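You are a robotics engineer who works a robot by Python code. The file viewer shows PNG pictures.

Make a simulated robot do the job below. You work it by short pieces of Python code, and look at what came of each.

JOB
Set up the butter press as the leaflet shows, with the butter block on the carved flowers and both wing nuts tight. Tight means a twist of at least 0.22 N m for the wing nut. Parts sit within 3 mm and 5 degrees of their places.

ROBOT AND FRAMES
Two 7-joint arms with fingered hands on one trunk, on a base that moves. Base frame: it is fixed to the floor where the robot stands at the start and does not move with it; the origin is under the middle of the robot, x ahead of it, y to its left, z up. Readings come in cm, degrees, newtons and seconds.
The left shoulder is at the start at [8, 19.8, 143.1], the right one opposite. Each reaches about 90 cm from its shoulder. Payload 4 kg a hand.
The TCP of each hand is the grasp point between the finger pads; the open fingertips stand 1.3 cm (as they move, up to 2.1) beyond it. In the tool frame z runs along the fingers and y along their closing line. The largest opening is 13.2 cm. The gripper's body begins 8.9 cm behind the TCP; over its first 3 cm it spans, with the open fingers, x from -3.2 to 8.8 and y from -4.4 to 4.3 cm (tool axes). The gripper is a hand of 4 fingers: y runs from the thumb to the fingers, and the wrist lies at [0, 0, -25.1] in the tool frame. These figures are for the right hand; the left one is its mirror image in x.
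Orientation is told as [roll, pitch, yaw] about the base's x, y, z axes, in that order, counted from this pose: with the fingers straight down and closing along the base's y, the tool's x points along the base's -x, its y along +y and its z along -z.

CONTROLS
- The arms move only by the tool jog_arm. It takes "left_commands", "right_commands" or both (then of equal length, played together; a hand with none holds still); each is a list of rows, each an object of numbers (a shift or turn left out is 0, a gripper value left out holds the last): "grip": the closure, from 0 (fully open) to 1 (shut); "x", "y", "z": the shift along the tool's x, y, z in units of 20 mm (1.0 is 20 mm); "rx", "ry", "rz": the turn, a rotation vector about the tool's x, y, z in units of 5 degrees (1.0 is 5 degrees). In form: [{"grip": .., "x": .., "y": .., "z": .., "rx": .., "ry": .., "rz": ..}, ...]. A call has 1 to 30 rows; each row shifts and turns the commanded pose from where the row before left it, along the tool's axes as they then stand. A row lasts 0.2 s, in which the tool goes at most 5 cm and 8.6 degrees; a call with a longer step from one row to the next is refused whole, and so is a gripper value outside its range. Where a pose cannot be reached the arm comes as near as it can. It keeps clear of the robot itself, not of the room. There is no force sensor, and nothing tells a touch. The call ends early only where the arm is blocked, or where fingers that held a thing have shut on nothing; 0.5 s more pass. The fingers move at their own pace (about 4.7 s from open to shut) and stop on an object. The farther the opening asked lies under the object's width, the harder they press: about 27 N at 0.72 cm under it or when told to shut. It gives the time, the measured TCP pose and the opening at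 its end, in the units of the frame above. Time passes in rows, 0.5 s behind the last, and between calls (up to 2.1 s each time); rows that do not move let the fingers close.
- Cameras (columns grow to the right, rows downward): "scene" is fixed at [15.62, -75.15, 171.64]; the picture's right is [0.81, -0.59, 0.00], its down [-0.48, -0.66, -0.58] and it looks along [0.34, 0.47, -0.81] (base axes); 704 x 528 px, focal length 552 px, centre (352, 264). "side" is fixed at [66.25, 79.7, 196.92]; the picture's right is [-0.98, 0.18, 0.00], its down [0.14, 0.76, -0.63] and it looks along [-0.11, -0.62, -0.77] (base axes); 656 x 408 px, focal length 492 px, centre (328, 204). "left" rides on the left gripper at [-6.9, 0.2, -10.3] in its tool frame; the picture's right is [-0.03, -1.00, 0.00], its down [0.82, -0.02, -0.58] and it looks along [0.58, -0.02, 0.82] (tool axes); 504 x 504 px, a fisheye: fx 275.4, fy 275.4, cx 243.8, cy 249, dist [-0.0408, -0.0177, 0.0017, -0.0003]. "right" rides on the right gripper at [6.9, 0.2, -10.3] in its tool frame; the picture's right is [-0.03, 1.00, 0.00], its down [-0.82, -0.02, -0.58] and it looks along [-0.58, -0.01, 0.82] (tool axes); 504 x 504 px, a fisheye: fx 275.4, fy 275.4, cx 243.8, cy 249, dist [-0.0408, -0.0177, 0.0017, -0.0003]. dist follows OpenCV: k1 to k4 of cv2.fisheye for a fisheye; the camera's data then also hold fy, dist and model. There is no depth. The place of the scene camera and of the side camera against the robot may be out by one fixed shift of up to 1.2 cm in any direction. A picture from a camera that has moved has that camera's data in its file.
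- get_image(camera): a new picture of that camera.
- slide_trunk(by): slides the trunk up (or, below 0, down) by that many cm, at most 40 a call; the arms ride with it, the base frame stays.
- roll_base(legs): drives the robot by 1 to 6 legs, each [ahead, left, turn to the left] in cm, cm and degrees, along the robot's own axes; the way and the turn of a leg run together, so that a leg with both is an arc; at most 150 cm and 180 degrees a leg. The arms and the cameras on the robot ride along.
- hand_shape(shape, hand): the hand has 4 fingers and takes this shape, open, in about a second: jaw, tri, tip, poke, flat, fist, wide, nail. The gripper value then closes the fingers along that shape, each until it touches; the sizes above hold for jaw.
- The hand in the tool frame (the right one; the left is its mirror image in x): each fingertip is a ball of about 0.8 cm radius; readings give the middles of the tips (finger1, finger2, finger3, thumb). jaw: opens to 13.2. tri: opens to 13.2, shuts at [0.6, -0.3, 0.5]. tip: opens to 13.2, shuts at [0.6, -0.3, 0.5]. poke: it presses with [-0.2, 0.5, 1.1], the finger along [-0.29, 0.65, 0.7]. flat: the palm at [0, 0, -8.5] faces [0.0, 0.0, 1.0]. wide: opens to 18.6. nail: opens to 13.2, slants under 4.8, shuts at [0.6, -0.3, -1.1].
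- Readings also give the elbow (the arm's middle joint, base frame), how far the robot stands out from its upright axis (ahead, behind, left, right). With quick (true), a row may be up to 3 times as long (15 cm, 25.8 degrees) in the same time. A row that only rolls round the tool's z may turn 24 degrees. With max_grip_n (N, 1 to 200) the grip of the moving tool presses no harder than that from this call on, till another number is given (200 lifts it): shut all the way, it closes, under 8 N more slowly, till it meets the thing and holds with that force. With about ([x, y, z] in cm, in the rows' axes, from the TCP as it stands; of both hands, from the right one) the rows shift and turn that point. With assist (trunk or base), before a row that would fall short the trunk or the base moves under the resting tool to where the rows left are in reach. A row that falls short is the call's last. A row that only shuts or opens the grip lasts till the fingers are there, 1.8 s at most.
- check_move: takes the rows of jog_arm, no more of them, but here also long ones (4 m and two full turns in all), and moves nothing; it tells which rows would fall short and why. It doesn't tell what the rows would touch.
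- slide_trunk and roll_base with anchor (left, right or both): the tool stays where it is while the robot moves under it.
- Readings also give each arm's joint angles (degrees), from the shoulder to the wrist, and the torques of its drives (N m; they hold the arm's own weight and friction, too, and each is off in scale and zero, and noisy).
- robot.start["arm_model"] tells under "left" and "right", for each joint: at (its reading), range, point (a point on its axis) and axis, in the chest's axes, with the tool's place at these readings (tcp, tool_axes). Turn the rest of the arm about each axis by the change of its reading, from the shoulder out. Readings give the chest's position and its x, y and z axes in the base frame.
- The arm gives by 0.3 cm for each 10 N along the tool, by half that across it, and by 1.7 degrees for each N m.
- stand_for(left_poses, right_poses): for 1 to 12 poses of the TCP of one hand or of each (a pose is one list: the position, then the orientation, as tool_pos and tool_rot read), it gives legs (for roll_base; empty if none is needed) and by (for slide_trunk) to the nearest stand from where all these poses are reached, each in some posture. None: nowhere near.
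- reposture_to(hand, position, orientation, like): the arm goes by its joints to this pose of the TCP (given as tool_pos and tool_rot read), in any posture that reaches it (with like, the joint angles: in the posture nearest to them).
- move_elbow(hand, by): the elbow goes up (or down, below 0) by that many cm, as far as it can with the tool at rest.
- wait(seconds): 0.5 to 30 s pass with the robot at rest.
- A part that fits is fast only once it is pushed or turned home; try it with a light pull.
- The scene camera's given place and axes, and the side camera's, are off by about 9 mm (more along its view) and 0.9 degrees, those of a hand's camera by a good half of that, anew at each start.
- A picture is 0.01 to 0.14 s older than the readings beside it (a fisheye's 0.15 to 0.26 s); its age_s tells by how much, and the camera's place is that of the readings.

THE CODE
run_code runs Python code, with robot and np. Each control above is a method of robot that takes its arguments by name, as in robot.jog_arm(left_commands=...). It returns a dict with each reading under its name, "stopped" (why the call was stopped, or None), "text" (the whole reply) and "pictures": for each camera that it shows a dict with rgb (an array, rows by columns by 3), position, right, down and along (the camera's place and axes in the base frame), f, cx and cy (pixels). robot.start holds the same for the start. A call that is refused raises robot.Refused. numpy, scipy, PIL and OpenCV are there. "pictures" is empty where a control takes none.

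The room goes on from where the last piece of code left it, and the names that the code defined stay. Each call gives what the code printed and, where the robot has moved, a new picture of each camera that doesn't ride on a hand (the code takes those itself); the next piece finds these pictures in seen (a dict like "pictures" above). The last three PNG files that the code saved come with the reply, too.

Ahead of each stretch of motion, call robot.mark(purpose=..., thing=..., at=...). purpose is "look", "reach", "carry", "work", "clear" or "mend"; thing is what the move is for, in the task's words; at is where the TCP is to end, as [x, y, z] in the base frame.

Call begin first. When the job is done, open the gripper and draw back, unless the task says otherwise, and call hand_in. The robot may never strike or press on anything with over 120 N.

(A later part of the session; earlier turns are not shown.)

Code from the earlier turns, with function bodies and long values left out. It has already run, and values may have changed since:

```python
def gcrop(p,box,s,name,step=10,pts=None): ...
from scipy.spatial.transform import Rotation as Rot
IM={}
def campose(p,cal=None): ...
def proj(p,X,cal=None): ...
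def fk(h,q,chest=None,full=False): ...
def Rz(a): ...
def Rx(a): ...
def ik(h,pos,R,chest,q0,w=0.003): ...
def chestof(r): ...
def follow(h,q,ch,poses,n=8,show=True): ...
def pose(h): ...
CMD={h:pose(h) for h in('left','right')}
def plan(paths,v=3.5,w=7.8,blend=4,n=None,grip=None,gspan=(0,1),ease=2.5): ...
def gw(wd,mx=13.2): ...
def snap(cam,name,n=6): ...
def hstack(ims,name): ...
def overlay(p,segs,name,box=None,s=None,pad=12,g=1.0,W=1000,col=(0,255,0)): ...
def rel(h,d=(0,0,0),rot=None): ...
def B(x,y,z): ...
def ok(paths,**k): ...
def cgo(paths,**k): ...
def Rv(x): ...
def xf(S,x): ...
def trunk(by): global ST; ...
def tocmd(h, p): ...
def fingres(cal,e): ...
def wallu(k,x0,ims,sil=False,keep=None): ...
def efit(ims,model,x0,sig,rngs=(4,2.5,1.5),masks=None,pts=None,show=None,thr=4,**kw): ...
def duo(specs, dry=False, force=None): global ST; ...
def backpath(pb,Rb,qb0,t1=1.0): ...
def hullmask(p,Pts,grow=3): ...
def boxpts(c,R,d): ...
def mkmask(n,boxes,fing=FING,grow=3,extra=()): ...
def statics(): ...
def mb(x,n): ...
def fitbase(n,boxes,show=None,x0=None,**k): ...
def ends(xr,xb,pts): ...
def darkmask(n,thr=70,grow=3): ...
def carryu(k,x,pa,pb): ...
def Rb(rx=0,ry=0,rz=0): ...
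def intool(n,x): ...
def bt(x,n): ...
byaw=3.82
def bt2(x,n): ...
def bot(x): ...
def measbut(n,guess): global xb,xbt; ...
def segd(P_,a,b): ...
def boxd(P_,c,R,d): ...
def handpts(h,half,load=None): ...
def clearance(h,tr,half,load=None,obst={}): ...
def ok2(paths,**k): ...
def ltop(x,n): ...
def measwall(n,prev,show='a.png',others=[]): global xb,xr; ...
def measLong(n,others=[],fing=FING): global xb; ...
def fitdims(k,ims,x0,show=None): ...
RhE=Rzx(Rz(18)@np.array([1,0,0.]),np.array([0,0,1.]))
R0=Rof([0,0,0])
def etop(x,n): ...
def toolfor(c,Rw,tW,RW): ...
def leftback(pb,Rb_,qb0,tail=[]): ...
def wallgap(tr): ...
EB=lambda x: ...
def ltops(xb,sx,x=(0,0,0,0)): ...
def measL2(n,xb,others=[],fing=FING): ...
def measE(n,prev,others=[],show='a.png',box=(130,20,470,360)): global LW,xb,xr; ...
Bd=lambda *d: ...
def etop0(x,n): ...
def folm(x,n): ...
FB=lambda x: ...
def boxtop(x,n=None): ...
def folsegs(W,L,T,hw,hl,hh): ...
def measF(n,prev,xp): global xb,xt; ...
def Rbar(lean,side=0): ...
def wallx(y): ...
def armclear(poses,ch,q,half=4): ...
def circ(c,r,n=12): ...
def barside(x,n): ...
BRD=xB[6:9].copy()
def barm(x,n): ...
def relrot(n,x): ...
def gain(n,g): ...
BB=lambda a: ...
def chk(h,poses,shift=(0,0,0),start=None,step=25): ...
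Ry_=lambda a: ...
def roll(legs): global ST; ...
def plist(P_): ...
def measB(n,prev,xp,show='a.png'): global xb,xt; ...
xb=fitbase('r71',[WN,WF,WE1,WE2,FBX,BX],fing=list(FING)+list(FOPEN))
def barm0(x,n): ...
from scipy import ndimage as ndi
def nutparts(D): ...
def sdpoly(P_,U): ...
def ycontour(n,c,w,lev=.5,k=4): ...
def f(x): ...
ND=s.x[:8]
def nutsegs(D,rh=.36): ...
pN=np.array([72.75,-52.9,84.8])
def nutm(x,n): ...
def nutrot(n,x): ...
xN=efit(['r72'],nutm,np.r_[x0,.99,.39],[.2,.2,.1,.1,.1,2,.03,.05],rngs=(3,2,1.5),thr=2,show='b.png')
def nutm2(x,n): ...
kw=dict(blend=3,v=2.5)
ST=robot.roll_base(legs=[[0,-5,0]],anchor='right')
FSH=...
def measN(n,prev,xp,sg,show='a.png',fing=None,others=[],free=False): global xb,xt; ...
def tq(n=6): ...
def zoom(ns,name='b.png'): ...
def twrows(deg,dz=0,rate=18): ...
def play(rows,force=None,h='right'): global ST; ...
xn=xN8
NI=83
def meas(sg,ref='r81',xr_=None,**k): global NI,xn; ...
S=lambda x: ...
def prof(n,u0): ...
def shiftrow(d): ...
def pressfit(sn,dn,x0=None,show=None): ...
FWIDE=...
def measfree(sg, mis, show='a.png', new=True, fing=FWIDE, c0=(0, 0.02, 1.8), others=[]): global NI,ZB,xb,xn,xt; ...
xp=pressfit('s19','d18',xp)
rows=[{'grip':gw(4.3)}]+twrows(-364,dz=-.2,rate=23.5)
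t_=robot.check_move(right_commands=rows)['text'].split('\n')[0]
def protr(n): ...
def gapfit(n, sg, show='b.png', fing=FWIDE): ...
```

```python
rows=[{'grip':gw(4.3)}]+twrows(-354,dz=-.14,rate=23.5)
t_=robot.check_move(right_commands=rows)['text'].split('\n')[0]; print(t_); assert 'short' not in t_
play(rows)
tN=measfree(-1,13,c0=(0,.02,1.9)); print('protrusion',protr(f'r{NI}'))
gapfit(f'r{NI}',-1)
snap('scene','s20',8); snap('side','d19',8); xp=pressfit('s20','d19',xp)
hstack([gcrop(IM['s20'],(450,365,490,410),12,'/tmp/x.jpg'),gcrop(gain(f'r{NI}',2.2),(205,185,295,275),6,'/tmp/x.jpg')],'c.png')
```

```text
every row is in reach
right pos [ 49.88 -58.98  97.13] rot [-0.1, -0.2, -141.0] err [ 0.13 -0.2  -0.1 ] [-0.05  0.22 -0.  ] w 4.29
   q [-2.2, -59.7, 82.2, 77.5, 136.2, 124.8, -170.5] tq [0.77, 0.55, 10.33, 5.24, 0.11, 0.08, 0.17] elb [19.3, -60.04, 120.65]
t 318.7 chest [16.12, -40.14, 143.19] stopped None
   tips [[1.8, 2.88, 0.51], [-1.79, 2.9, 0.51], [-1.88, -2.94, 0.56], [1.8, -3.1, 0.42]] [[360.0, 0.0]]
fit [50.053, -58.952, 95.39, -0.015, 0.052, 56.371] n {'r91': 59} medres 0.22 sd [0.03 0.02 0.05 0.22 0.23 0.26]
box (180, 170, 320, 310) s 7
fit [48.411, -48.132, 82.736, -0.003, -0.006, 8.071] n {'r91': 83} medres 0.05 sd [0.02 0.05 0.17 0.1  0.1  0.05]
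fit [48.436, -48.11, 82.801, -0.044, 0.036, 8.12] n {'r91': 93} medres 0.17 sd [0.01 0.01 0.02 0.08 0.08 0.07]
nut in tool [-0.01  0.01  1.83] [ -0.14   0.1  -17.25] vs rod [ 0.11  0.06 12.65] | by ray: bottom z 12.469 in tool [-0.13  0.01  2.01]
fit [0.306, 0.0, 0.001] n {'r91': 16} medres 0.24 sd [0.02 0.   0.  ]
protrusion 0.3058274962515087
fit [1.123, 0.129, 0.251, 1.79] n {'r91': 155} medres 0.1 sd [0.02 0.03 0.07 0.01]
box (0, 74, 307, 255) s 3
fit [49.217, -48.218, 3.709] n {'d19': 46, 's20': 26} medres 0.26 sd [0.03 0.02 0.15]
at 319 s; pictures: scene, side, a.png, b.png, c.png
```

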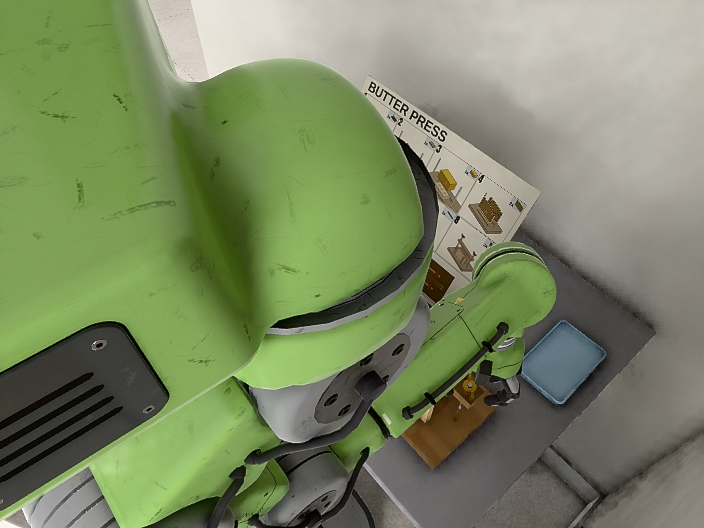

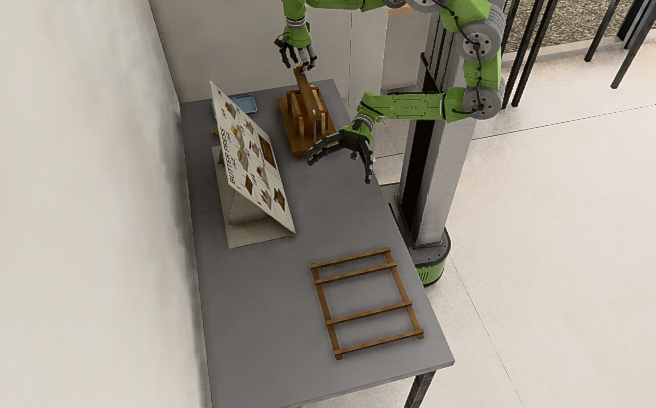

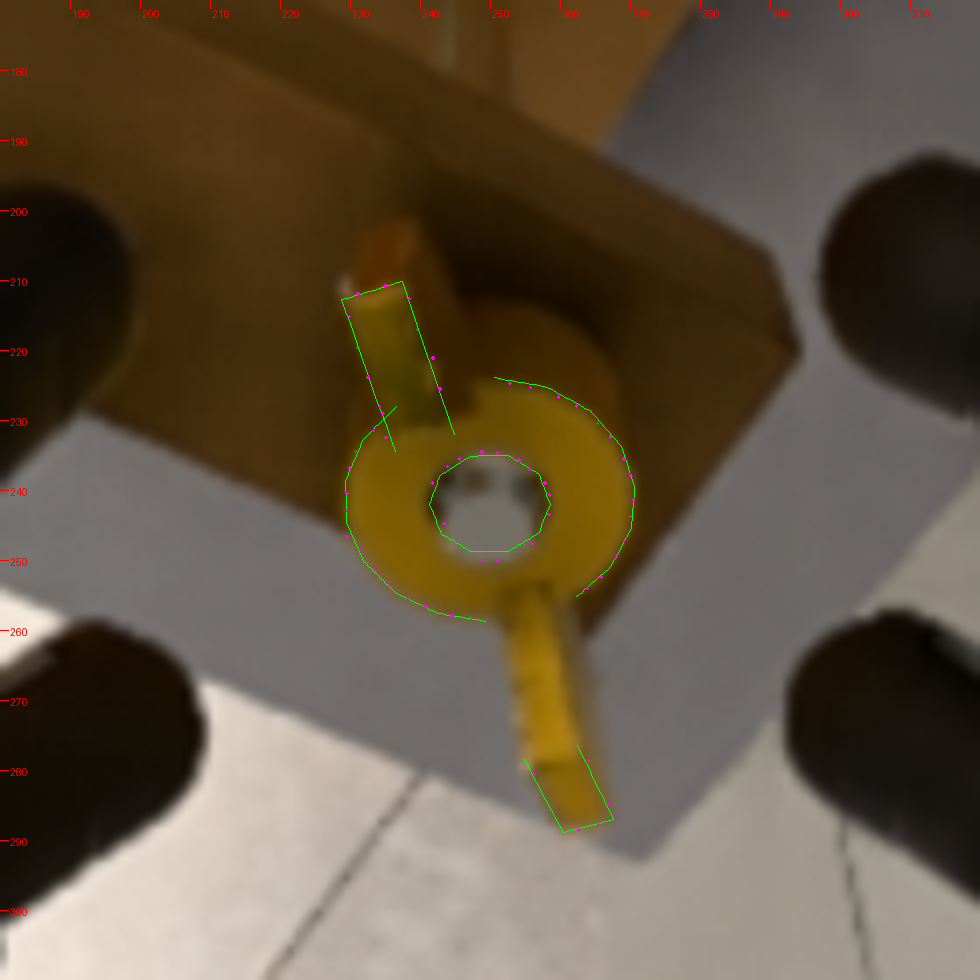

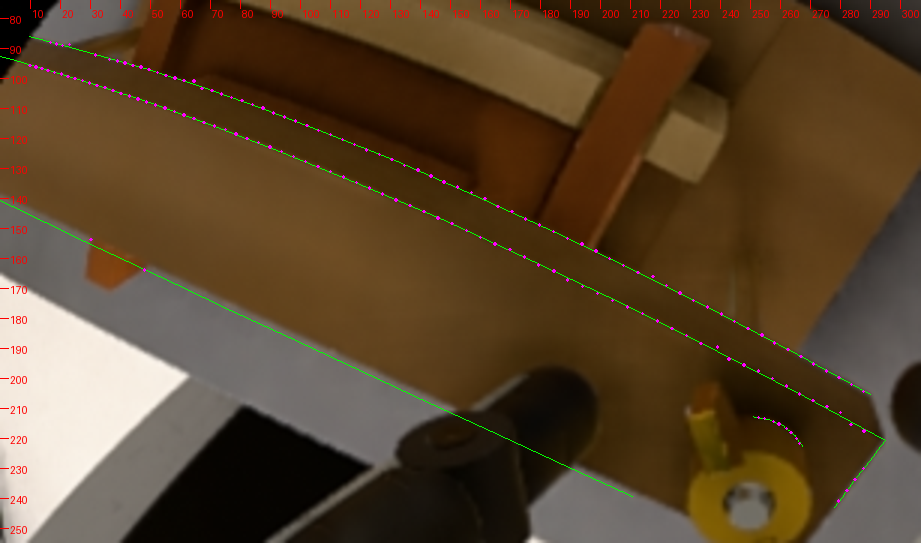

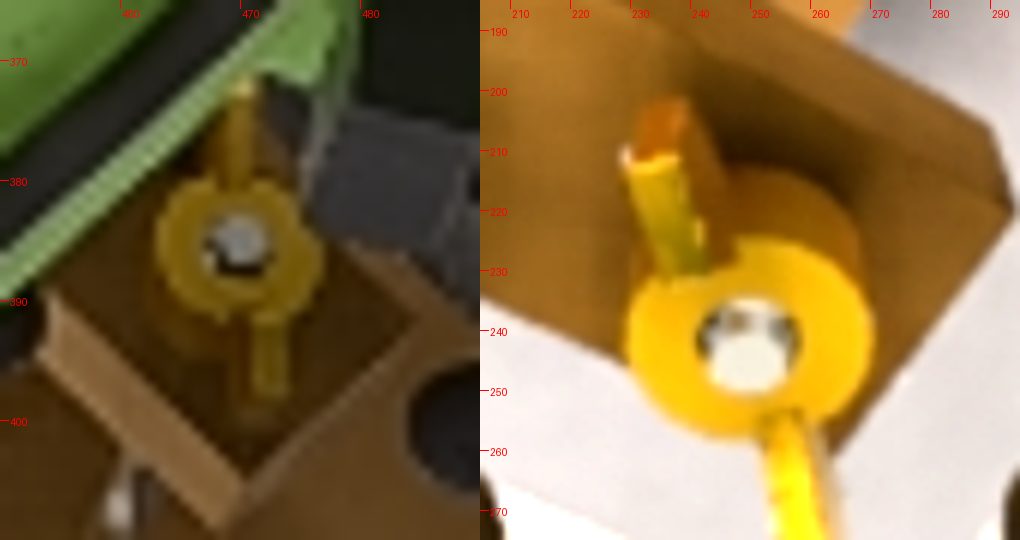

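```python
def mism():
    T=np.array(ST['right_fingertips']); return np.degrees(np.arctan2((T[1,1]+T[2,1])/2-(T[0,1]+T[3,1])/2,3.62))
import io,contextlib
def qplay(rows,force=None):
    with contextlib.redirect_stdout(io.StringIO()) as f:
        try: play(rows,force)
        except RuntimeError: err=True
        else: err=False
    if err: print(f.getvalue()); raise RuntimeError('stopped')
    e=np.degrees(Rot.from_matrix(pose('right')[1]@CMD['right'][1].T).as_rotvec())[2]
    print('yaw',ST['right_tool_rot'][2],'lag',round(e,1),'J7',ST['right_joint angles'][6],'tq',ST['right_joint torques'],'mis',round(mism(),1),'w',ST['right_gripper_width'],'z',ST['right_tool_pos'][2],'t',ST['t'])
    return ST['right_joint torques'][6]
t7=qplay([{'grip':1.0}]+twrows(110,dz=.08,rate=20),force=16); tot=110; m0=mism()
while abs(t7-.21)<.13 and abs(mism()-m0)<5 and tot<340:
    t7=qplay(twrows(40,dz=.012,rate=20)); tot+=40
print(tot)
tN=measfree(-1,mism(),fing=FSH); print('protrusion',protr(f'r{NI}'))
```

```text
yaw 108.8 lag -0.2 J7 -69.9 tq [0.2, 1.49, 9.77, 5.75, 0.4, 0.73, 0.22] mis 8.2 w 0.53 z 97.17 t 322.8
yaw 68.7 lag -0.3 J7 -33.3 tq [-0.66, 2.13, 8.5, 4.81, 0.58, 0.35, 0.23] mis 8.6 w 0.51 z 97.12 t 323.6
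yaw 28.6 lag -0.4 J7 2.3 tq [-0.6, 2.71, 8.35, 3.96, 0.74, 0.33, 0.17] mis 7.9 w 0.52 z 96.98 t 324.4
yaw -11.5 lag -0.5 J7 38.4 tq [-0.8, 2.43, 7.8, 4.0, 0.68, 0.42, 0.23] mis 8.6 w 0.52 z 96.96 t 325.3
yaw -51.4 lag -0.4 J7 78.7 tq [-0.33, 2.06, 7.06, 3.98, 0.4, 0.16, 0.26] mis 8.9 w 0.56 z 97.03 t 326.3
yaw -91.4 lag -0.4 J7 117.8 tq [0.14, 2.82, 7.74, 4.52, 0.23, -0.11, 0.25] mis 8.9 w 0.59 z 97.01 t 327.1
yaw -131.5 lag -0.5 J7 155.4 tq [-0.2, 1.73, 6.82, 4.2, 0.42, 0.3, 0.2] mis 7.7 w 0.53 z 96.97 t 328.0
350
fit [49.911, -58.95, 95.306, 0.067, 0.03, 56.48] n {'r92': 47} medres 0.15 sd [0.02 0.03 0.05 0.22 0.23 0.24]
box (180, 170, 320, 310) s 7
fit [49.492, -48.003, 82.93, 0.004, -0.009, 1.576] n {'r92': 69} medres 0.08 sd [0.01 0.04 0.11 0.1  0.1  0.08]
fit [49.541, -48.059, 82.775, 0.02, -0.065, 1.617] n {'r92': 112} medres 0.29 sd [0.01 0.01 0.03 0.08 0.08 0.06]
nut in tool [0.05 0.03 1.67] [-0.03 -0.3  -8.06] vs rod [ 0.12  0.05 12.38] | by ray: bottom z 12.199 in tool [-0.06 -0.02  1.85]
fit [0.442, 0.0, 0.0] n {'r92': 16} medres 0.28 sd [0.02 0.   0.  ]
protrusion 0.4418723437946053
at 328 s; pictures: scene, side, a.png
```

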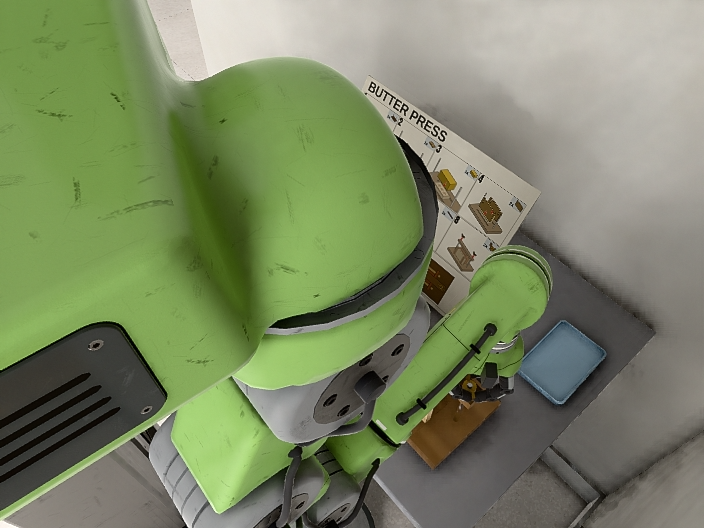

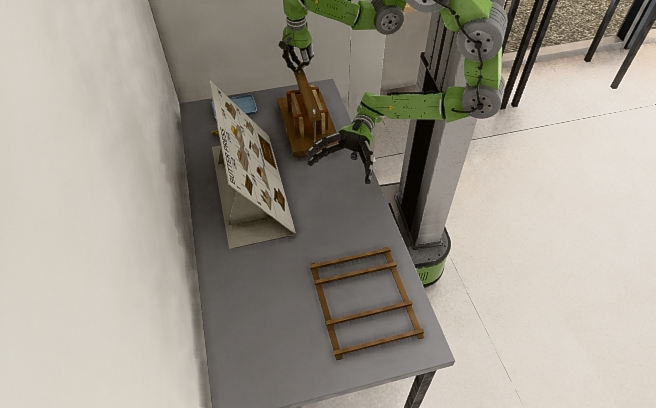

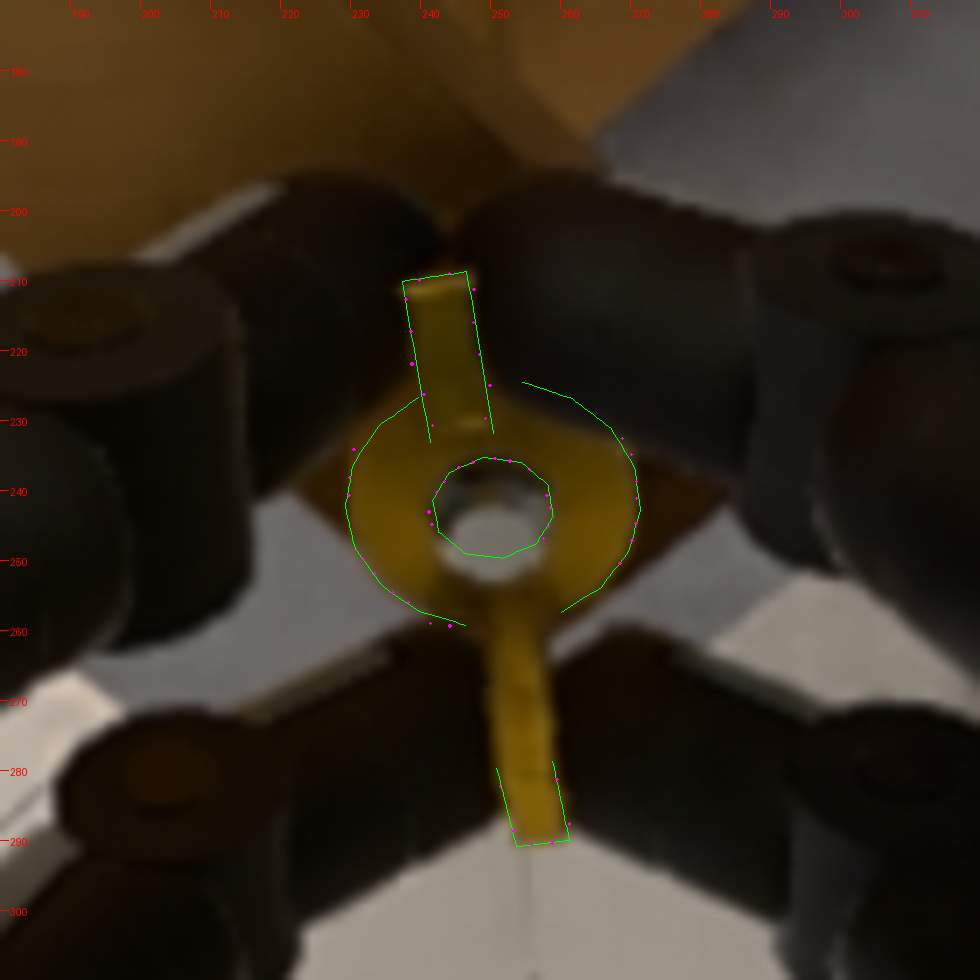

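```python
qplay([{'grip':gw(4.3)}]+twrows(-192,dz=-.06,rate=23.5))
tN=measfree(-1,-2,c0=(0,.02,1.8)); print('protrusion',protr(f'r{NI}'))
gapfit(f'r{NI}',-1)
snap('side','d20',10); snap('scene','s21',8)
hstack([gcrop(IM[n],(300,100,330,130),14,'/tmp/x.jpg') for n in('d15','d19','d20')],'c.png')
for n in('d15','d18','d19','d20'): print(n,IM[n]['rgb'][106:125,316:319,0].mean(1).round(0),IM[n]['rgb'][106:125,313:315,2].mean(1).round(0))
```

```text
yaw 61.0 lag 0.0 J7 -18.3 tq [0.43, 1.25, 9.95, 5.18, -0.06, 0.13, 0.19] mis 0.4 w 4.26 z 97.09 t 332.2
fit [50.005, -59.073, 95.443, -0.193, 0.026, -123.079] n {'r93': 58} medres 0.19 sd [0.02 0.03 0.05 0.22 0.25 0.27]
box (180, 170, 320, 310) s 7
fit [49.442, -48.224, 82.919, -0.004, -0.002, 3.605] n {'r93': 67} medres 0.13 sd [0.02 0.01 0.04 0.1  0.1  0.09]
fit [49.365, -48.12, 83.077, 0.025, -0.025, 3.616] n {'r93': 32} medres 0.21 sd [0.03 0.05 0.05 0.08 0.08 0.16]
nut in tool [ 0.15 -0.06  1.63] [-0.08  0.21  3.96] vs rod [-0.12  0.14 12.52] | by ray: bottom z 12.594 in tool [ 0.19 -0.23  1.56]
fit [0.429, 0.0, -0.0] n {'r93': 16} medres 0.32 sd [0.02 0.   0.  ]
protrusion 0.42918431620087255
fit [1.056, 0.148, -0.711, 1.232] n {'r93': 60} medres 0.21 sd [0.03 0.04 0.12 0.06]
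box (215, 163, 384, 389) s 4
d15 [98. 91. 80. 73. 73. 74. 73. 73. 71. 72. 70. 65. 66. 68. 61. 43. 44. 43. 41.] [ 25.  28.  46.  87. 140. 134. 104.  96.  31.  23.  23.  11.  12.  14.  19.  24.  26.  29.  30.]
d18 [84. 76. 77. 70. 71. 71. 71. 71. 69. 71. 64. 63. 65. 66. 55. 39. 43. 40. 38.] [ 22.  24.  30.  89. 154. 142. 106. 102.  33.  25.  24.  12.  14.  16.  19.  26.  32.  30.  30.]
d19 [91. 82. 81. 75. 75. 76. 76. 75. 73. 74. 65. 63. 64. 66. 57. 41. 43. 41. 38.] [ 26.  27.  28.  88. 156. 143. 106. 101.  34.  26.  26.  10.  13.  16.  18.  24.  30.  30.  30.]
d20 [87. 80. 79. 72. 72. 75. 73. 74. 72. 73. 65. 63. 64. 66. 55. 36. 38. 35. 34.] [ 25.  26.  33.  91. 154. 142. 115. 112.  35.  26.  26.  12.  14.  16.  20.  44.  53.  50.  46.]
at 332 s; pictures: scene, side, a.png, b.png, c.png
```

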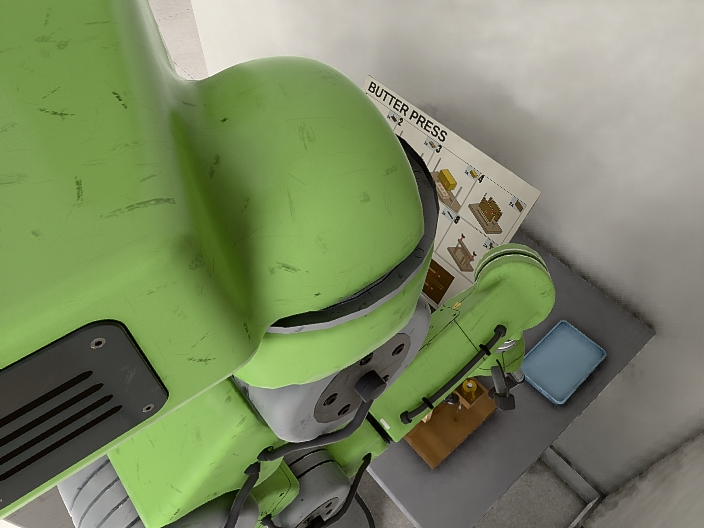

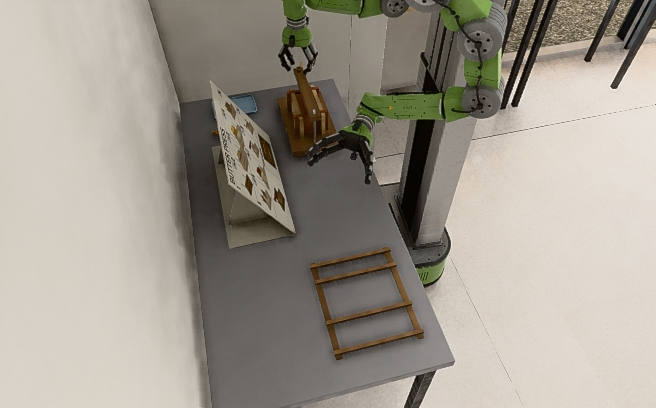

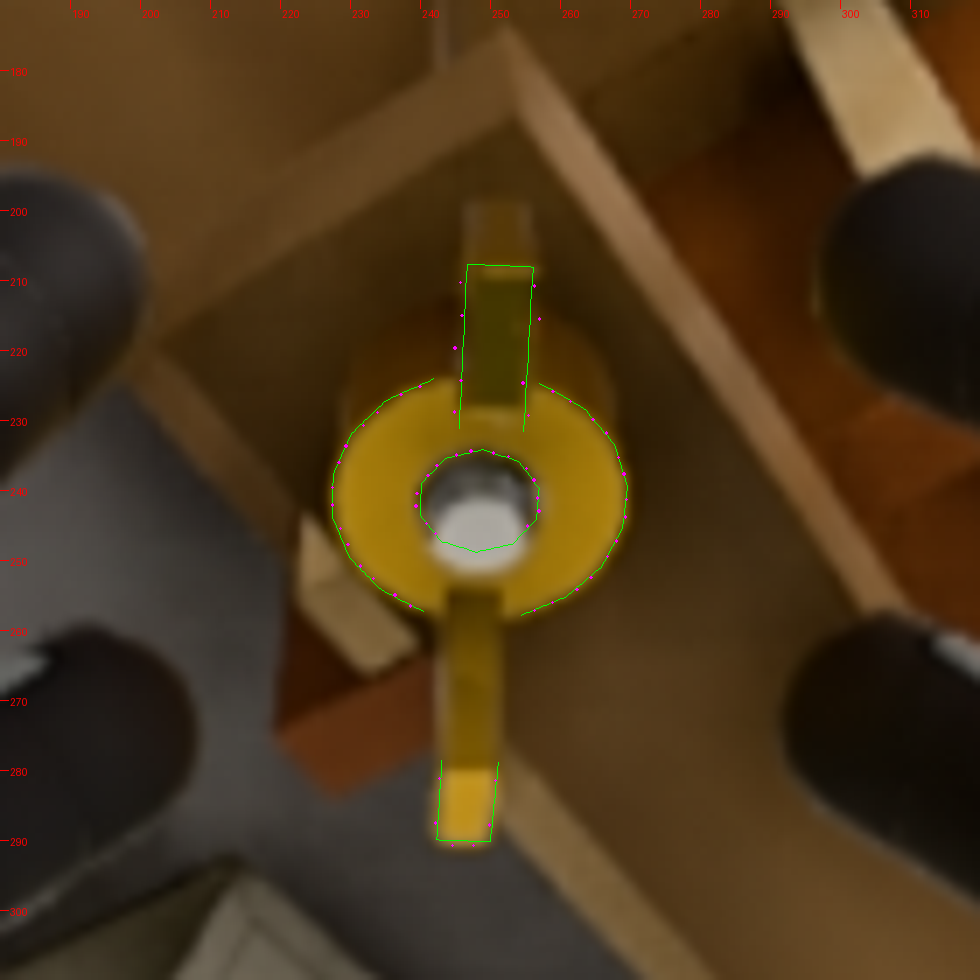

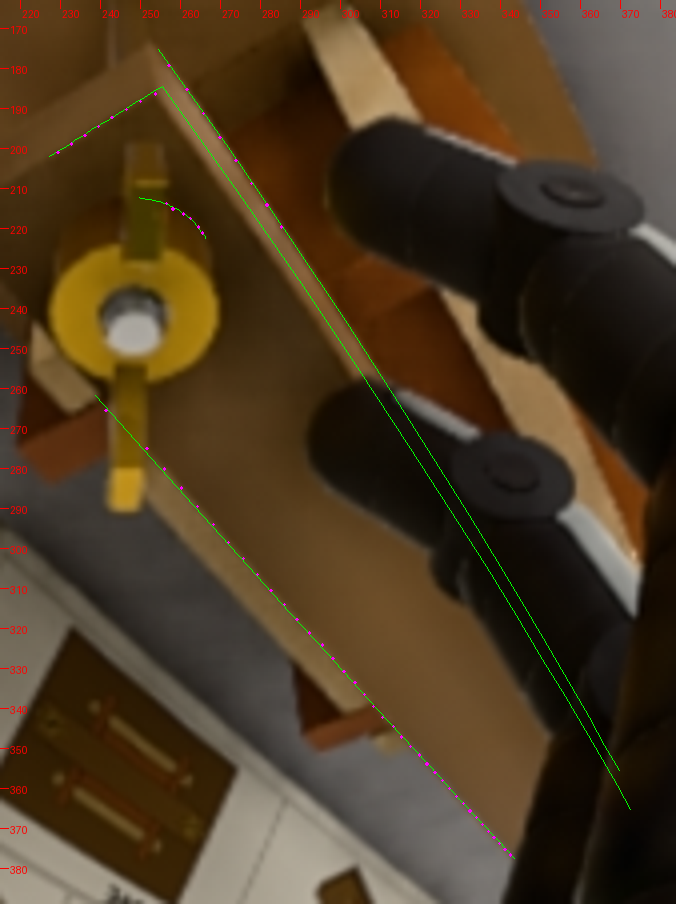

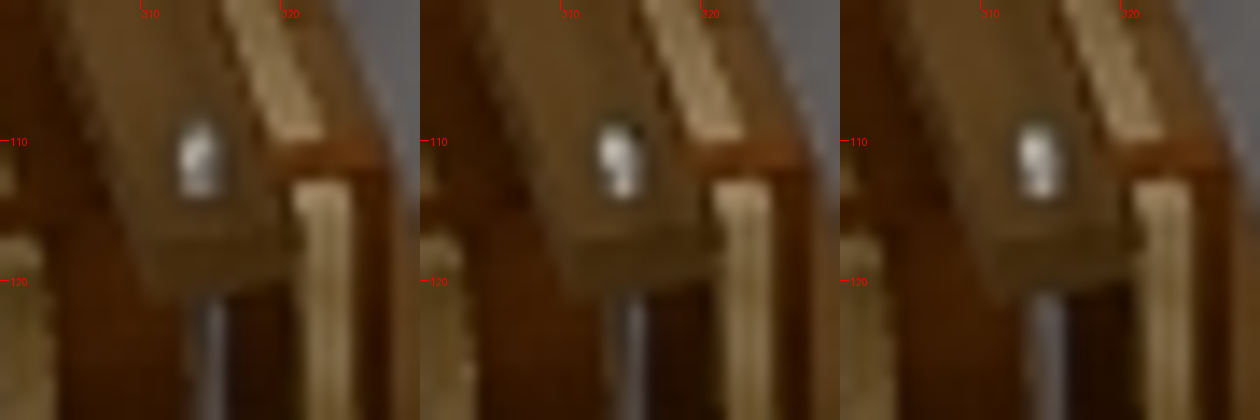

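```python
t7=qplay([{'grip':1.0}]+twrows(30,rate=15),force=25); tot=30; m0=mism()
while abs(t7-.21)<.13 and abs(mism()-m0)<5 and tot<175:
    t7=qplay(twrows(30,dz=.01,rate=15)); tot+=30
print(tot,ST['right_fingertips'])
tN=measfree(-1,mism(),fing=FSH,c0=(0,0,1.7)); print('protrusion',protr(f'r{NI}'))
snap('side','d21',10); snap('scene','s22',8); xp=pressfit('s22','d21',xp)
for n in('d20','d21'): print(n,IM[n]['rgb'][106:125,316:319,0].mean(1).round(0),IM[n]['rgb'][106:125,313:315,2].mean(1).round(0))
```

```text
yaw 30.8 lag -0.2 J7 9.7 tq [-0.56, 2.16, 10.37, 5.87, 0.49, 0.72, 0.25] mis -2.2 w 0.06 z 97.01 t 335.5
yaw 0.8 lag -0.2 J7 37.1 tq [-1.05, 2.97, 10.31, 5.73, 1.05, 0.87, 0.27] mis -2.2 w 0.06 z 97.0 t 336.2
yaw -29.4 lag -0.4 J7 64.2 tq [-0.28, 2.6, 10.44, 5.82, 0.55, 0.76, 0.25] mis -2.2 w 0.06 z 96.91 t 337.0
yaw -59.4 lag -0.4 J7 90.8 tq [-0.53, 4.13, 10.4, 5.9, 0.38, 0.4, 0.24] mis -2.2 w 0.08 z 96.89 t 337.8
yaw -89.4 lag -0.4 J7 117.1 tq [0.09, 4.03, 10.49, 5.75, 0.66, 0.61, 0.22] mis -2.2 w 0.08 z 97.14 t 338.6
yaw -119.1 lag -0.1 J7 142.5 tq [-0.29, 4.64, 9.86, 6.36, 0.65, 0.52, 0.25] mis -2.2 w 0.08 z 97.13 t 339.4
180 [[1.88, 0.77, 0.41], [-1.79, 0.6, 0.38], [-1.8, -0.68, 0.46], [1.91, -0.57, 0.45]]
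fit [49.843, -59.069, 95.238, 0.005, 0.008, 57.254] n {'r94': 38} medres 0.27 sd [0.03 0.05 0.08 0.23 0.25 0.26]
box (180, 170, 320, 310) s 7
fit [49.817, -48.272, 81.932, 0.002, 0.052, 1.231] n {'r94': 78} medres 0.21 sd [0.01 0.05 0.11 0.1  0.1  0.09]
fit [49.671, -48.231, 82.04, -0.005, 0.041, 1.414] n {'r94': 47} medres 0.17 sd [0.01 0.02 0.06 0.08 0.08 0.1 ]
nut in tool [-0.11  0.05  1.75] [-0.37  0.17  3.69] vs rod [-0.22  0.21 13.31] | by ray: bottom z 13.207 in tool [-0.17  0.34  1.85]
fit [0.182, 0.0, -0.001] n {'r94': 15} medres 0.48 sd [0.02 0.   0.  ]
protrusion 0.18229567217031556
fit [49.23, -48.23, 3.662] n {'d21': 43, 's22': 26} medres 0.26 sd [0.03 0.02 0.16]
d20 [87. 80. 79. 72. 72. 75. 73. 74. 72. 73. 65. 63. 64. 66. 55. 36. 38. 35. 34.] [ 25.  26.  33.  91. 154. 142. 115. 112.  35.  26.  26.  12.  14.  16.  20.  44.  53.  50.  46.]
d21 [87. 80. 75. 69. 69. 73. 75. 73. 73. 74. 63. 63. 64. 67. 50. 42. 44. 42. 39.] [ 22.  24.  30.  90. 149. 137. 108.  84.  30.  26.  29.  13.  14.  17.  20.  25.  31.  30.  32.]
at 339 s; pictures: scene, side, a.png
```

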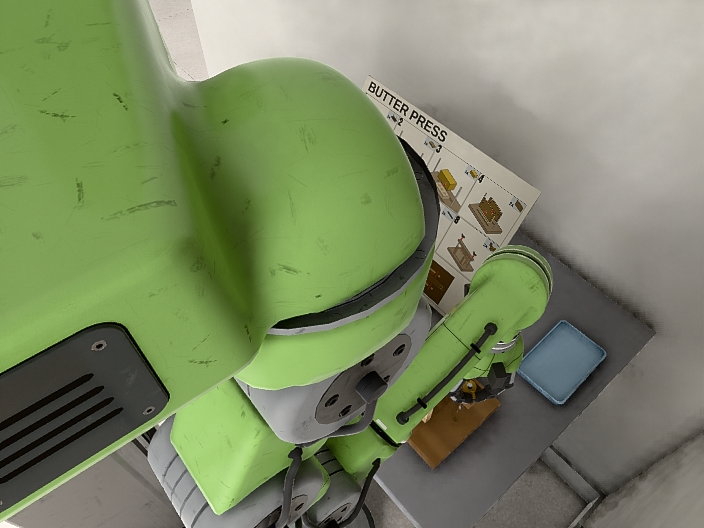

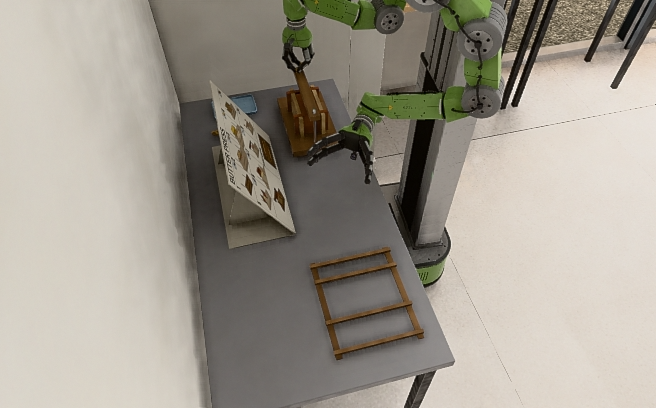

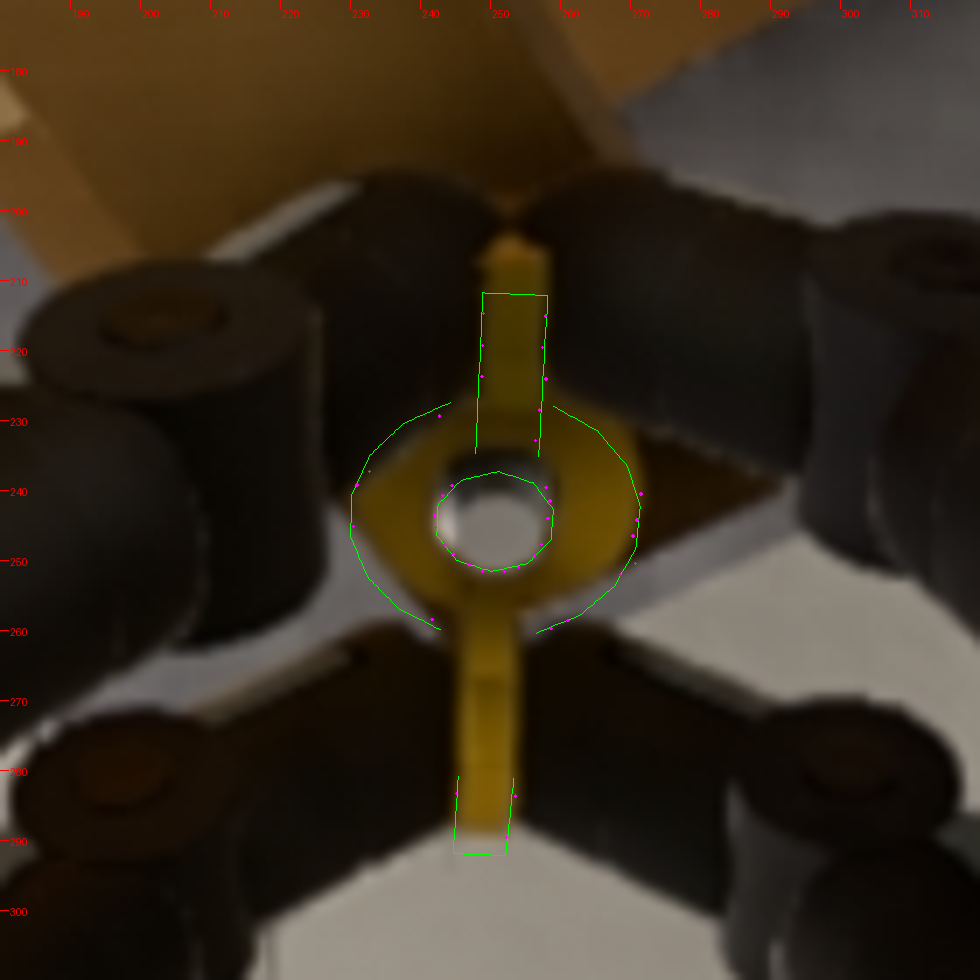

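```python
w=np.array([73.07,-52.88,84.74+25.1])
S=np.array(circ(w,4,16)+circ(w,6,16)+circ(w-[0,0,7],3.5,16)+circ(w-[0,0,12],4.6,16)+[(w,w-[0,0,25.1])])
hstack([overlay(IM['s15'],S,None,box=(490,170,630,350),s=5),overlay(IM['d14'],S,None,box=(185,15,275,125),s=8.2)],'a.png')
chn=chestof(ST); qn=np.array(ST['right_joint angles'])
for dz in(-7,-9,-11):
  for yw in(29.6,209.6):
    q,e=ik('right',np.array([80,-49.5,82.2]),Rz(yw)@R0,(chn[0]+[0,0,dz],chn[1]),[-10,20,25,35,150,95,40 if yw<100 else -140]); print(dz,yw,q.round(),round(e,2))
```

```text
box (490, 170, 630, 350) s 5
box (185, 15, 275, 125) s 8.2
-7 29.6 [-10.  49.   5.  21. 154.  90.  44.] 0.01
-7 209.6 [ -10.   49.    5.   21.  153.   90. -136.] 0.01
-9 29.6 [-10.  43.  13.  23. 151.  96.  42.] 0.0
-9 209.6 [ -10.   43.   14.   23.  151.   96. -138.] 0.0
-11 29.6 [-10.  40.  19.  25. 149. 101.  39.] 0.0
-11 209.6 [ -10.   40.   19.   25.  149.  101. -141.] 0.0
at 339 s; pictures: a.png
```

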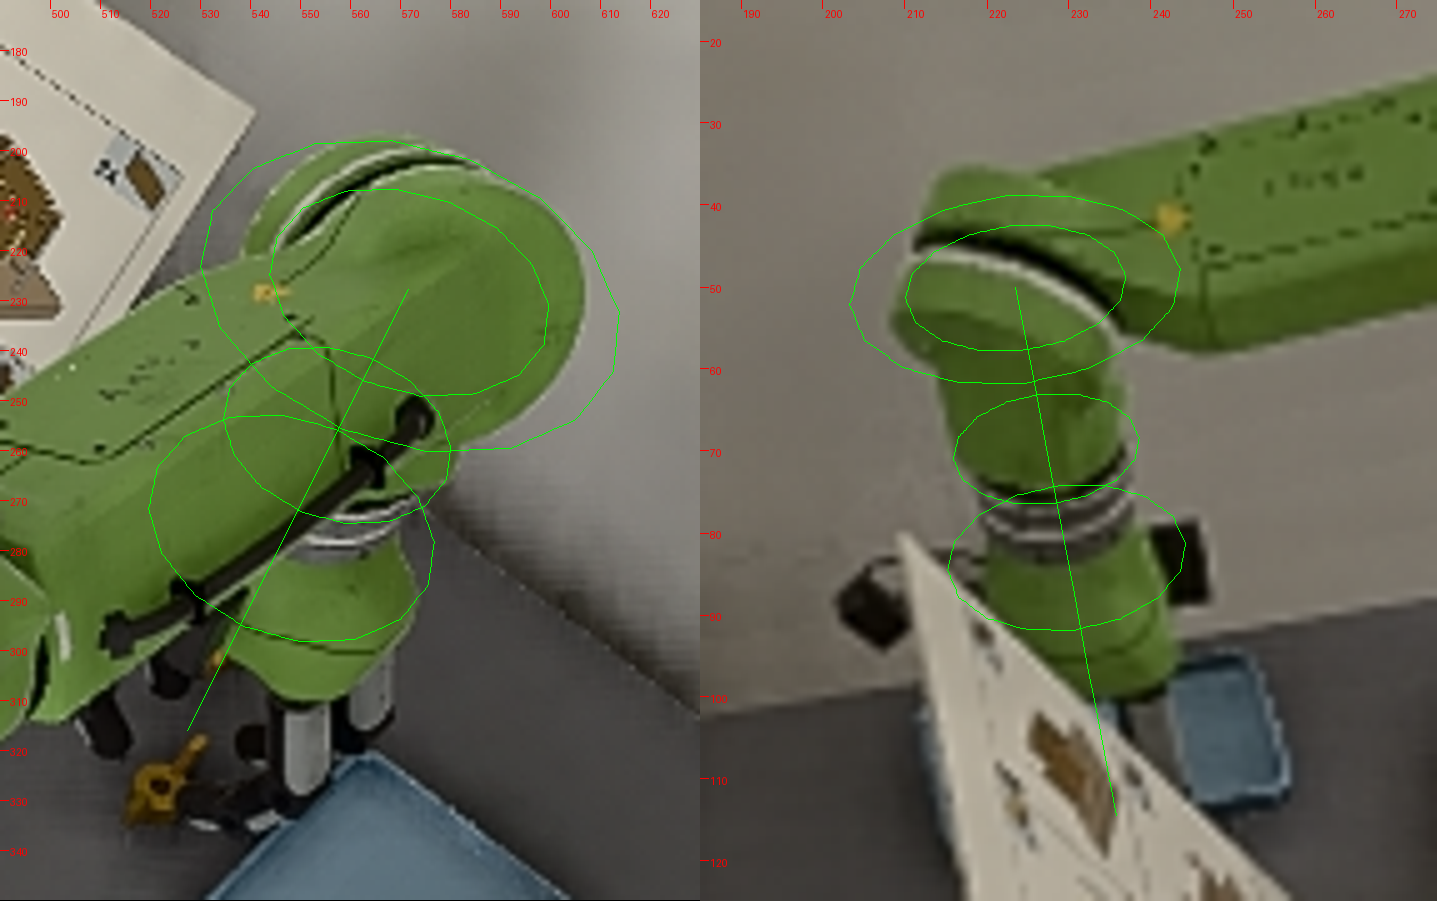

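```python
NUTR=(B(0,-11,13.3),Rz(byaw),(4.6,4.6,2.4))
robot.mark(purpose='clear',thing='wing nut',at=[49.9,-58.9,101])
qplay([{'grip':gw(2.2)}])
robot.mark(purpose='reach',thing='wing nut',at=[80,-49.5,82.2])
RN0=Rz(29.6)@R0; wax=Rz(29.6)@np.array([1,0,0.]); RN1=Rot.from_rotvec(np.radians(7)*wax).as_matrix()@RN0; print(-RN1[:,2]*25.1)
wr=[rel('right',(0,0,4.5)),(np.array([60,-58,101.5]),Rz(-45)@R0),(np.array([71,-56.5,101.]),RN0)]
wl=[(CMD['left'][0]+[-3,7,1],Rz(46)@RhE)]
follow('left',np.array(ST['left_joint angles']),chestof(ST),wl)
rows,traj=plan({'right':wr,'left':wl},blend=1.5,v=3,w=19); print([round(r['rz']*5,1) for r in rows['right']],max(abs(r['rx'])+abs(r['ry']) for r in rows['right']))
cgo({'right':wr,'left':wl},blend=1.5,v=3,w=19)
trunk(-10)
pN=np.array([79.95,-49.55,80.12])-RN1[:,2]*4.6
wr=[(pN-RN1[:,2]*2.5+[-.8,-.8,0],RN1),(pN,RN1)]
kw=dict(blend=2,v=2.2)
rows,traj=plan({'right':wr},**kw); clearance('right',traj['right'],2.8); armclear(traj['right'][2::2]+[(pN+RN1[:,2]*2.6,RN1)],chestof(ST),np.array(ST['right_joint angles']),2.8)
cgo({'right':wr},**kw)
NI+=1; p=snap('right',f'r{NI}',8)
xN=efit([f'r{NI}'],nutm,np.r_[79.98,-49.55,80.15,0,0,29.6],[.3,.3,.1,.1,.1,2],rngs=(7,5,3,2,1.5),thr=2,show='a.png',box=(180,130,320,310)); tN=intool(f'r{NI}',xN)[0]; print(tN,nutrot(f'r{NI}',xN))
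```

```text
yaw -119.1 lag -0.1 J7 142.2 tq [-0.15, 2.52, 8.49, 5.06, 0.21, 0.03, 0.27] mis -0.6 w 2.3 z 96.98 t 340.9
[ 1.51 -2.66 24.91]
left [ 44.4    2.14 105.07] [116.  90.   0.] q [ -1. -38.  -5. 121.  62.  78. 172.] err 0.04 0.04 elbow [  4. -20. 115.]
[0.0, 0.0, -6.6, -18.2, -18.2, -18.2, -18.2, -18.2, -18.2, -18.2, -10.9, -3.6] 0.0
Traceback (most recent call last):
  File "code164", line 10, in <module>
    cgo({'right':wr,'left':wl},blend=1.5,v=3,w=19)
    ~~~^^^^^^^^^^^^^^^^^^^^^^^^^^^^^^^^^^^^^^^^^^^
  File "code22", line 13, in cgo
    go(paths,**k)
    ~~^^^^^^^^^^^
  File "code11", line 57, in go
    ST=robot.jog_arm(**kw)
Refused: row 4 steps farther than a row can; nothing moved
at 341 s; pictures: scene, side
```

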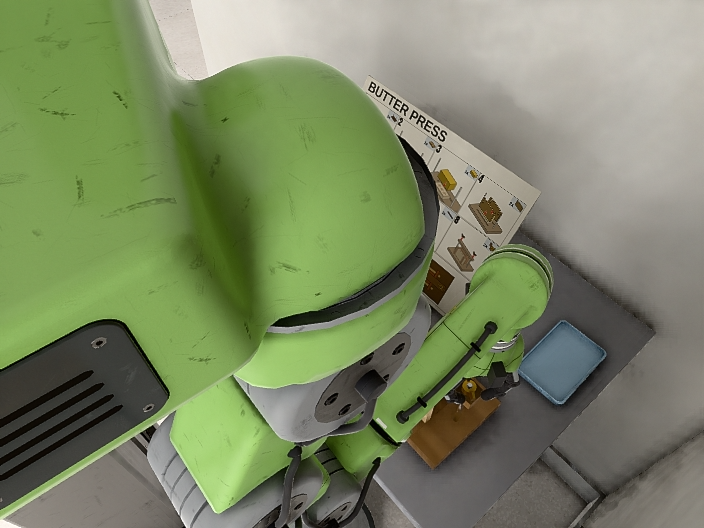

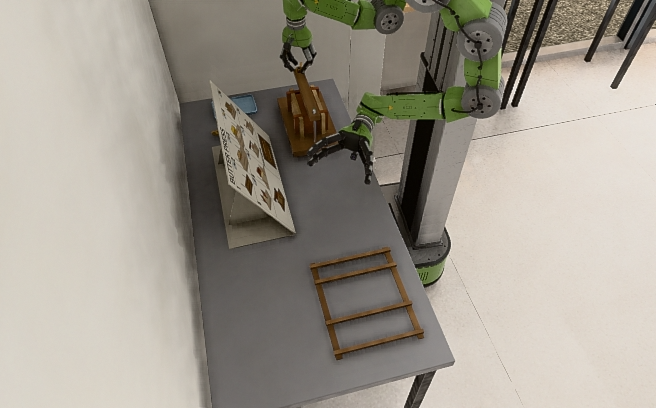

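```python
wl=[(CMD['left'][0]+[0,8,1],Rz(34)@RhE)]
q_=follow('left',np.array(ST['left_joint angles']),chestof(ST),wl); assert q_[6]<169
wr=[rel('right',(0,0,4.5)),(np.array([61,-58,101.5]),Rz(-60)@R0),(np.array([71,-56.5,101.]),Rz(-5)@R0)]
cgo({'right':wr,'left':wl},blend=1.5,v=3,w=8.4)
trunk(-10)
pN=np.array([79.95,-49.55,80.12])-RN1[:,2]*4.6
wr=[(pN-RN1[:,2]*2.5+[-.8,-.8,0],RN1),(pN,RN1)]
kw=dict(blend=2,v=2.2)
rows,traj=plan({'right':wr},**kw); clearance('right',traj['right'],2.8); armclear(traj['right'][2::2]+[(pN+RN1[:,2]*2.6,RN1)],chestof(ST),np.array(ST['right_joint angles']),2.8)
print(ok({'right':wr+[(pN+RN1[:,2]*2.8,RN1)]},**kw))
```

```text
left [ 47.4    3.14 105.07] [128.  90.   0.] q [ 11. -35. -12. 129.  74.  51. 172.] err 3.02 3.02 elbow [  5. -24. 115.]
Traceback (most recent call last):
  File "code165", line 2, in <module>
    q_=follow('left',np.array(ST['left_joint angles']),chestof(ST),wl); assert q_[6]<169
                                                                               ^^^^^^^^^
AssertionError
at 341 s; pictures: none, as the robot has not moved
```

```python
seqL=[(CMD['right'][0]+[0,0,5],CMD['right'][1]),(B(3,0,18),Ry_(-60)),(B(0,11,17),Ry_(-90))]+[(B(0,11,14.2),Ry_(a)) for a in range(-90,251,20)]
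for s in[(0,0,0),(-1.6,1.2,0),(-3.2,2.4,0),(-4.8,3.6,0)]: chk('right',seqL,s)
print(fk('left',np.array(ST['left_joint angles']),chestof(ST),True)[2].round(1))
follow('right',np.array(ST['right_joint angles']),chestof(ST),seqL[:3]+seqL[3::4]+seqL[-1:]);
```

```text
(0, 0, 0) [1, 2, 3, 4, 5, 6, 7, 8, 9, 10, 11, 12, 13, 14, 15, 16, 17, 18, 19, 20, 21] every row is in reach
(-1.6, 1.2, 0) [1, 2, 3, 4, 5, 6, 7, 8, 9, 10, 11, 12, 13, 14, 15, 16, 17, 18, 19, 20, 21] every row is in reach
(-3.2, 2.4, 0) [1, 2, 3, 4, 5, 6, 7, 8, 9, 10, 11, 12, 13, 14, 15, 16, 17, 18, 19, 20, 21] every row is in reach
(-4.8, 3.6, 0) [1, 2, 3, 4, 5, 6, 7, 8, 9, 10, 11, 12, 13, 14, 15, 16, 17, 18, 19, 20, 21] every row is in reach
[[ 23.9 -20.2 153.2]
 [ 23.9 -20.2 143.2]
 [ 12.4 -13.5 132.9]
 [  8.8 -11.4 116.3]
 [ 15.9 -15.6 110. ]
 [ 33.1 -25.6 104. ]
 [ 37.  -19.8 104. ]]
right [ 49.75 -58.78 102.09] [   0.    0. -119.] q [ -2. -43.  60. 100. 106. 164. 137.] err 0.0 0.0 elbow [ 21. -60. 116.]
right [ 52.18 -47.74 100.75] [  0.   0. -60.] q [-23. -35.  63.  87. 116. 153. 108.] err 0.0 0.0 elbow [ 25. -59. 116.]
right [ 48.45 -36.96  99.75] [  0.   0. -90.] q [-43. -21.  48.  91. 109. 160. 152.] err 0.0 0.0 elbow [ 27. -57. 114.]
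right [ 48.45 -36.96  96.95] [  0.   0. -90.] q [-43. -17.  37.  94. 116. 152. 159.] err 0.0 0.0 elbow [ 27. -57. 113.]
right [ 48.45 -36.96  96.95] [  0.   0. -10.] q [-43. -25.  52.  84. 124. 143.  86.] err 0.0 0.0 elbow [ 27. -57. 115.]
right [ 48.45 -36.96  96.95] [ 0.  0. 70.] q [-43. -32.  65.  73. 130. 135.  13.] err 0.0 0.0 elbow [ 26. -58. 117.]
right [ 48.45 -36.96  96.95] [  0.   0. 150.] q [-43. -39.  78.  63. 135. 127. -62.] err 0.0 0.0 elbow [ 26. -58. 119.]
right [ 48.45 -36.96  96.95] [   0.    0. -130.] q [ -43.  -44.   89.   53.  139.  120. -138.] err 0.0 0.0 elbow [ 26. -58. 122.]
right [ 48.45 -36.96  96.95] [   0.    0. -110.] q [ -43.  -45.   91.   50.  140.  119. -157.] err 0.0 0.0 elbow [ 26. -58. 122.]
at 341 s; pictures: scene, side
```

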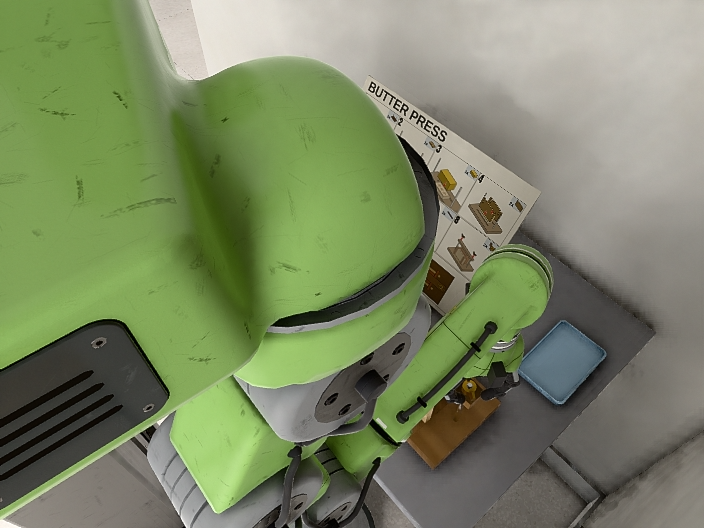

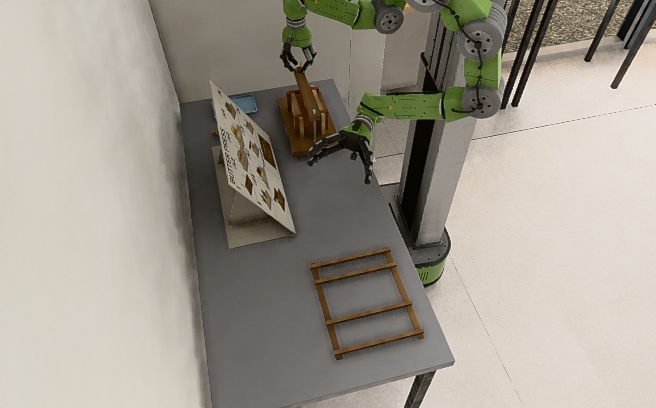

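```python
wr=[rel('right',(0,0,4.0)),(np.array([61,-58,101.3]),Rz(-60)@R0),(np.array([71,-56.5,101.]),Rz(-5)@R0)]
cgo({'right':wr},blend=1.2,v=3,w=8.4)
trunk(-10)
pN=np.array([79.95,-49.55,80.12])-RN1[:,2]*4.6
wr=[(pN-RN1[:,2]*2.5+[-.8,-.8,0],RN1),(pN,RN1)]
kw=dict(blend=2,v=2.2)
rows,traj=plan({'right':wr},**kw); clearance('right',traj['right'],2.8); armclear(traj['right'][2::2]+[(pN+RN1[:,2]*2.6,RN1)],chestof(ST),np.array(ST['right_joint angles']),2.8)
print(ok({'right':wr+[(pN+RN1[:,2]*2.8,RN1)]},**kw))
```

```text
18 rows
right pos [ 71.25 -56.72 101.03] rot [0.0, 0.5, -5.2] err [ 0.25 -0.22  0.03] [ 0.04  0.5  -0.2 ] w 2.37
   q [-3.8, 0.5, 63.1, 40.1, 132.4, 131.2, 51.3] tq [0.17, 11.34, 13.41, 5.52, -0.01, 0.15, 0.19] elb [41.04, -58.88, 122.24]
t 345.4 chest [16.23, -40.16, 143.38] stopped None
left pos [47.3  -5.04 94.04] rot [107.2, 89.8, -16.8] err [-0.1  -0.18 -0.03] [ 0.05  0.09 -0.2 ] w 13.75
   q [-30.7, -52.1, 25.0, 100.6, 55.8, 105.0, 163.7] tq [0.59, -2.73, 3.94, 5.75, -1.15, -0.16, -0.19] elb [9.03, -11.36, 106.24]
right pos [ 71.1  -56.68  90.95] rot [0.1, 0.3, -5.2] err [ 0.1  -0.18 -0.05] [ 0.13  0.29 -0.2 ] w 2.37
   q [-3.8, -0.1, 64.7, 39.3, 132.3, 131.2, 51.3] tq [-0.05, 12.21, 13.16, 4.87, 0.14, 0.02, 0.26] elb [40.84, -58.81, 112.32]
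t 347.2 chest [16.09, -40.16, 133.11] stopped None
{'rodL': 21.7, 'rodR': 12.1, 'leaf': 5.6, 'zmin': 83.1}
[ 73.9 -54.7  89.7] q [ -5.  10.  56.  34. 139. 125.  45.] e 0.0 axis-leaf 11.0 at [ 74. -55.  99.] hand-leaf 5.1 wall 14.6
[ 77.1 -52.6  88.3] q [ -5.  24.  44.  26. 145. 118.  36.] e 0.0 axis-leaf 10.1 at [ 78. -54. 100.] hand-leaf 4.5 wall 11.0
[ 79.8 -50.7  86.1] q [ -6.  40.  26.  20. 152. 108.  32.] e 0.0 axis-leaf 9.6 at [ 81. -53. 105.] hand-leaf 5.4 wall 8.1
[ 80.2 -50.   84.7] q [ -7.  45.  19.  19. 154. 103.  34.] e 0.0 axis-leaf 9.3 at [ 81. -52. 105.] hand-leaf 5.6 wall 7.7
[ 80.1 -49.8  82.1] q [ -7.  49.  11.  18. 157.  97.  37.] e 0.0 axis-leaf 9.2 at [ 80. -53. 107.] hand-leaf 5.8 wall 7.8
[[ 23.9 -59.7 143.2]
 [ 23.9 -59.7 133.2]
 [ 36.5 -58.1 122.2]
 [ 52.7 -56.1 116.9]
 [ 61.5 -55.  111.4]
 [ 81.6 -52.4 107. ]
 [ 81.2 -51.7 100.1]]
True
at 347 s; pictures: scene, side
```

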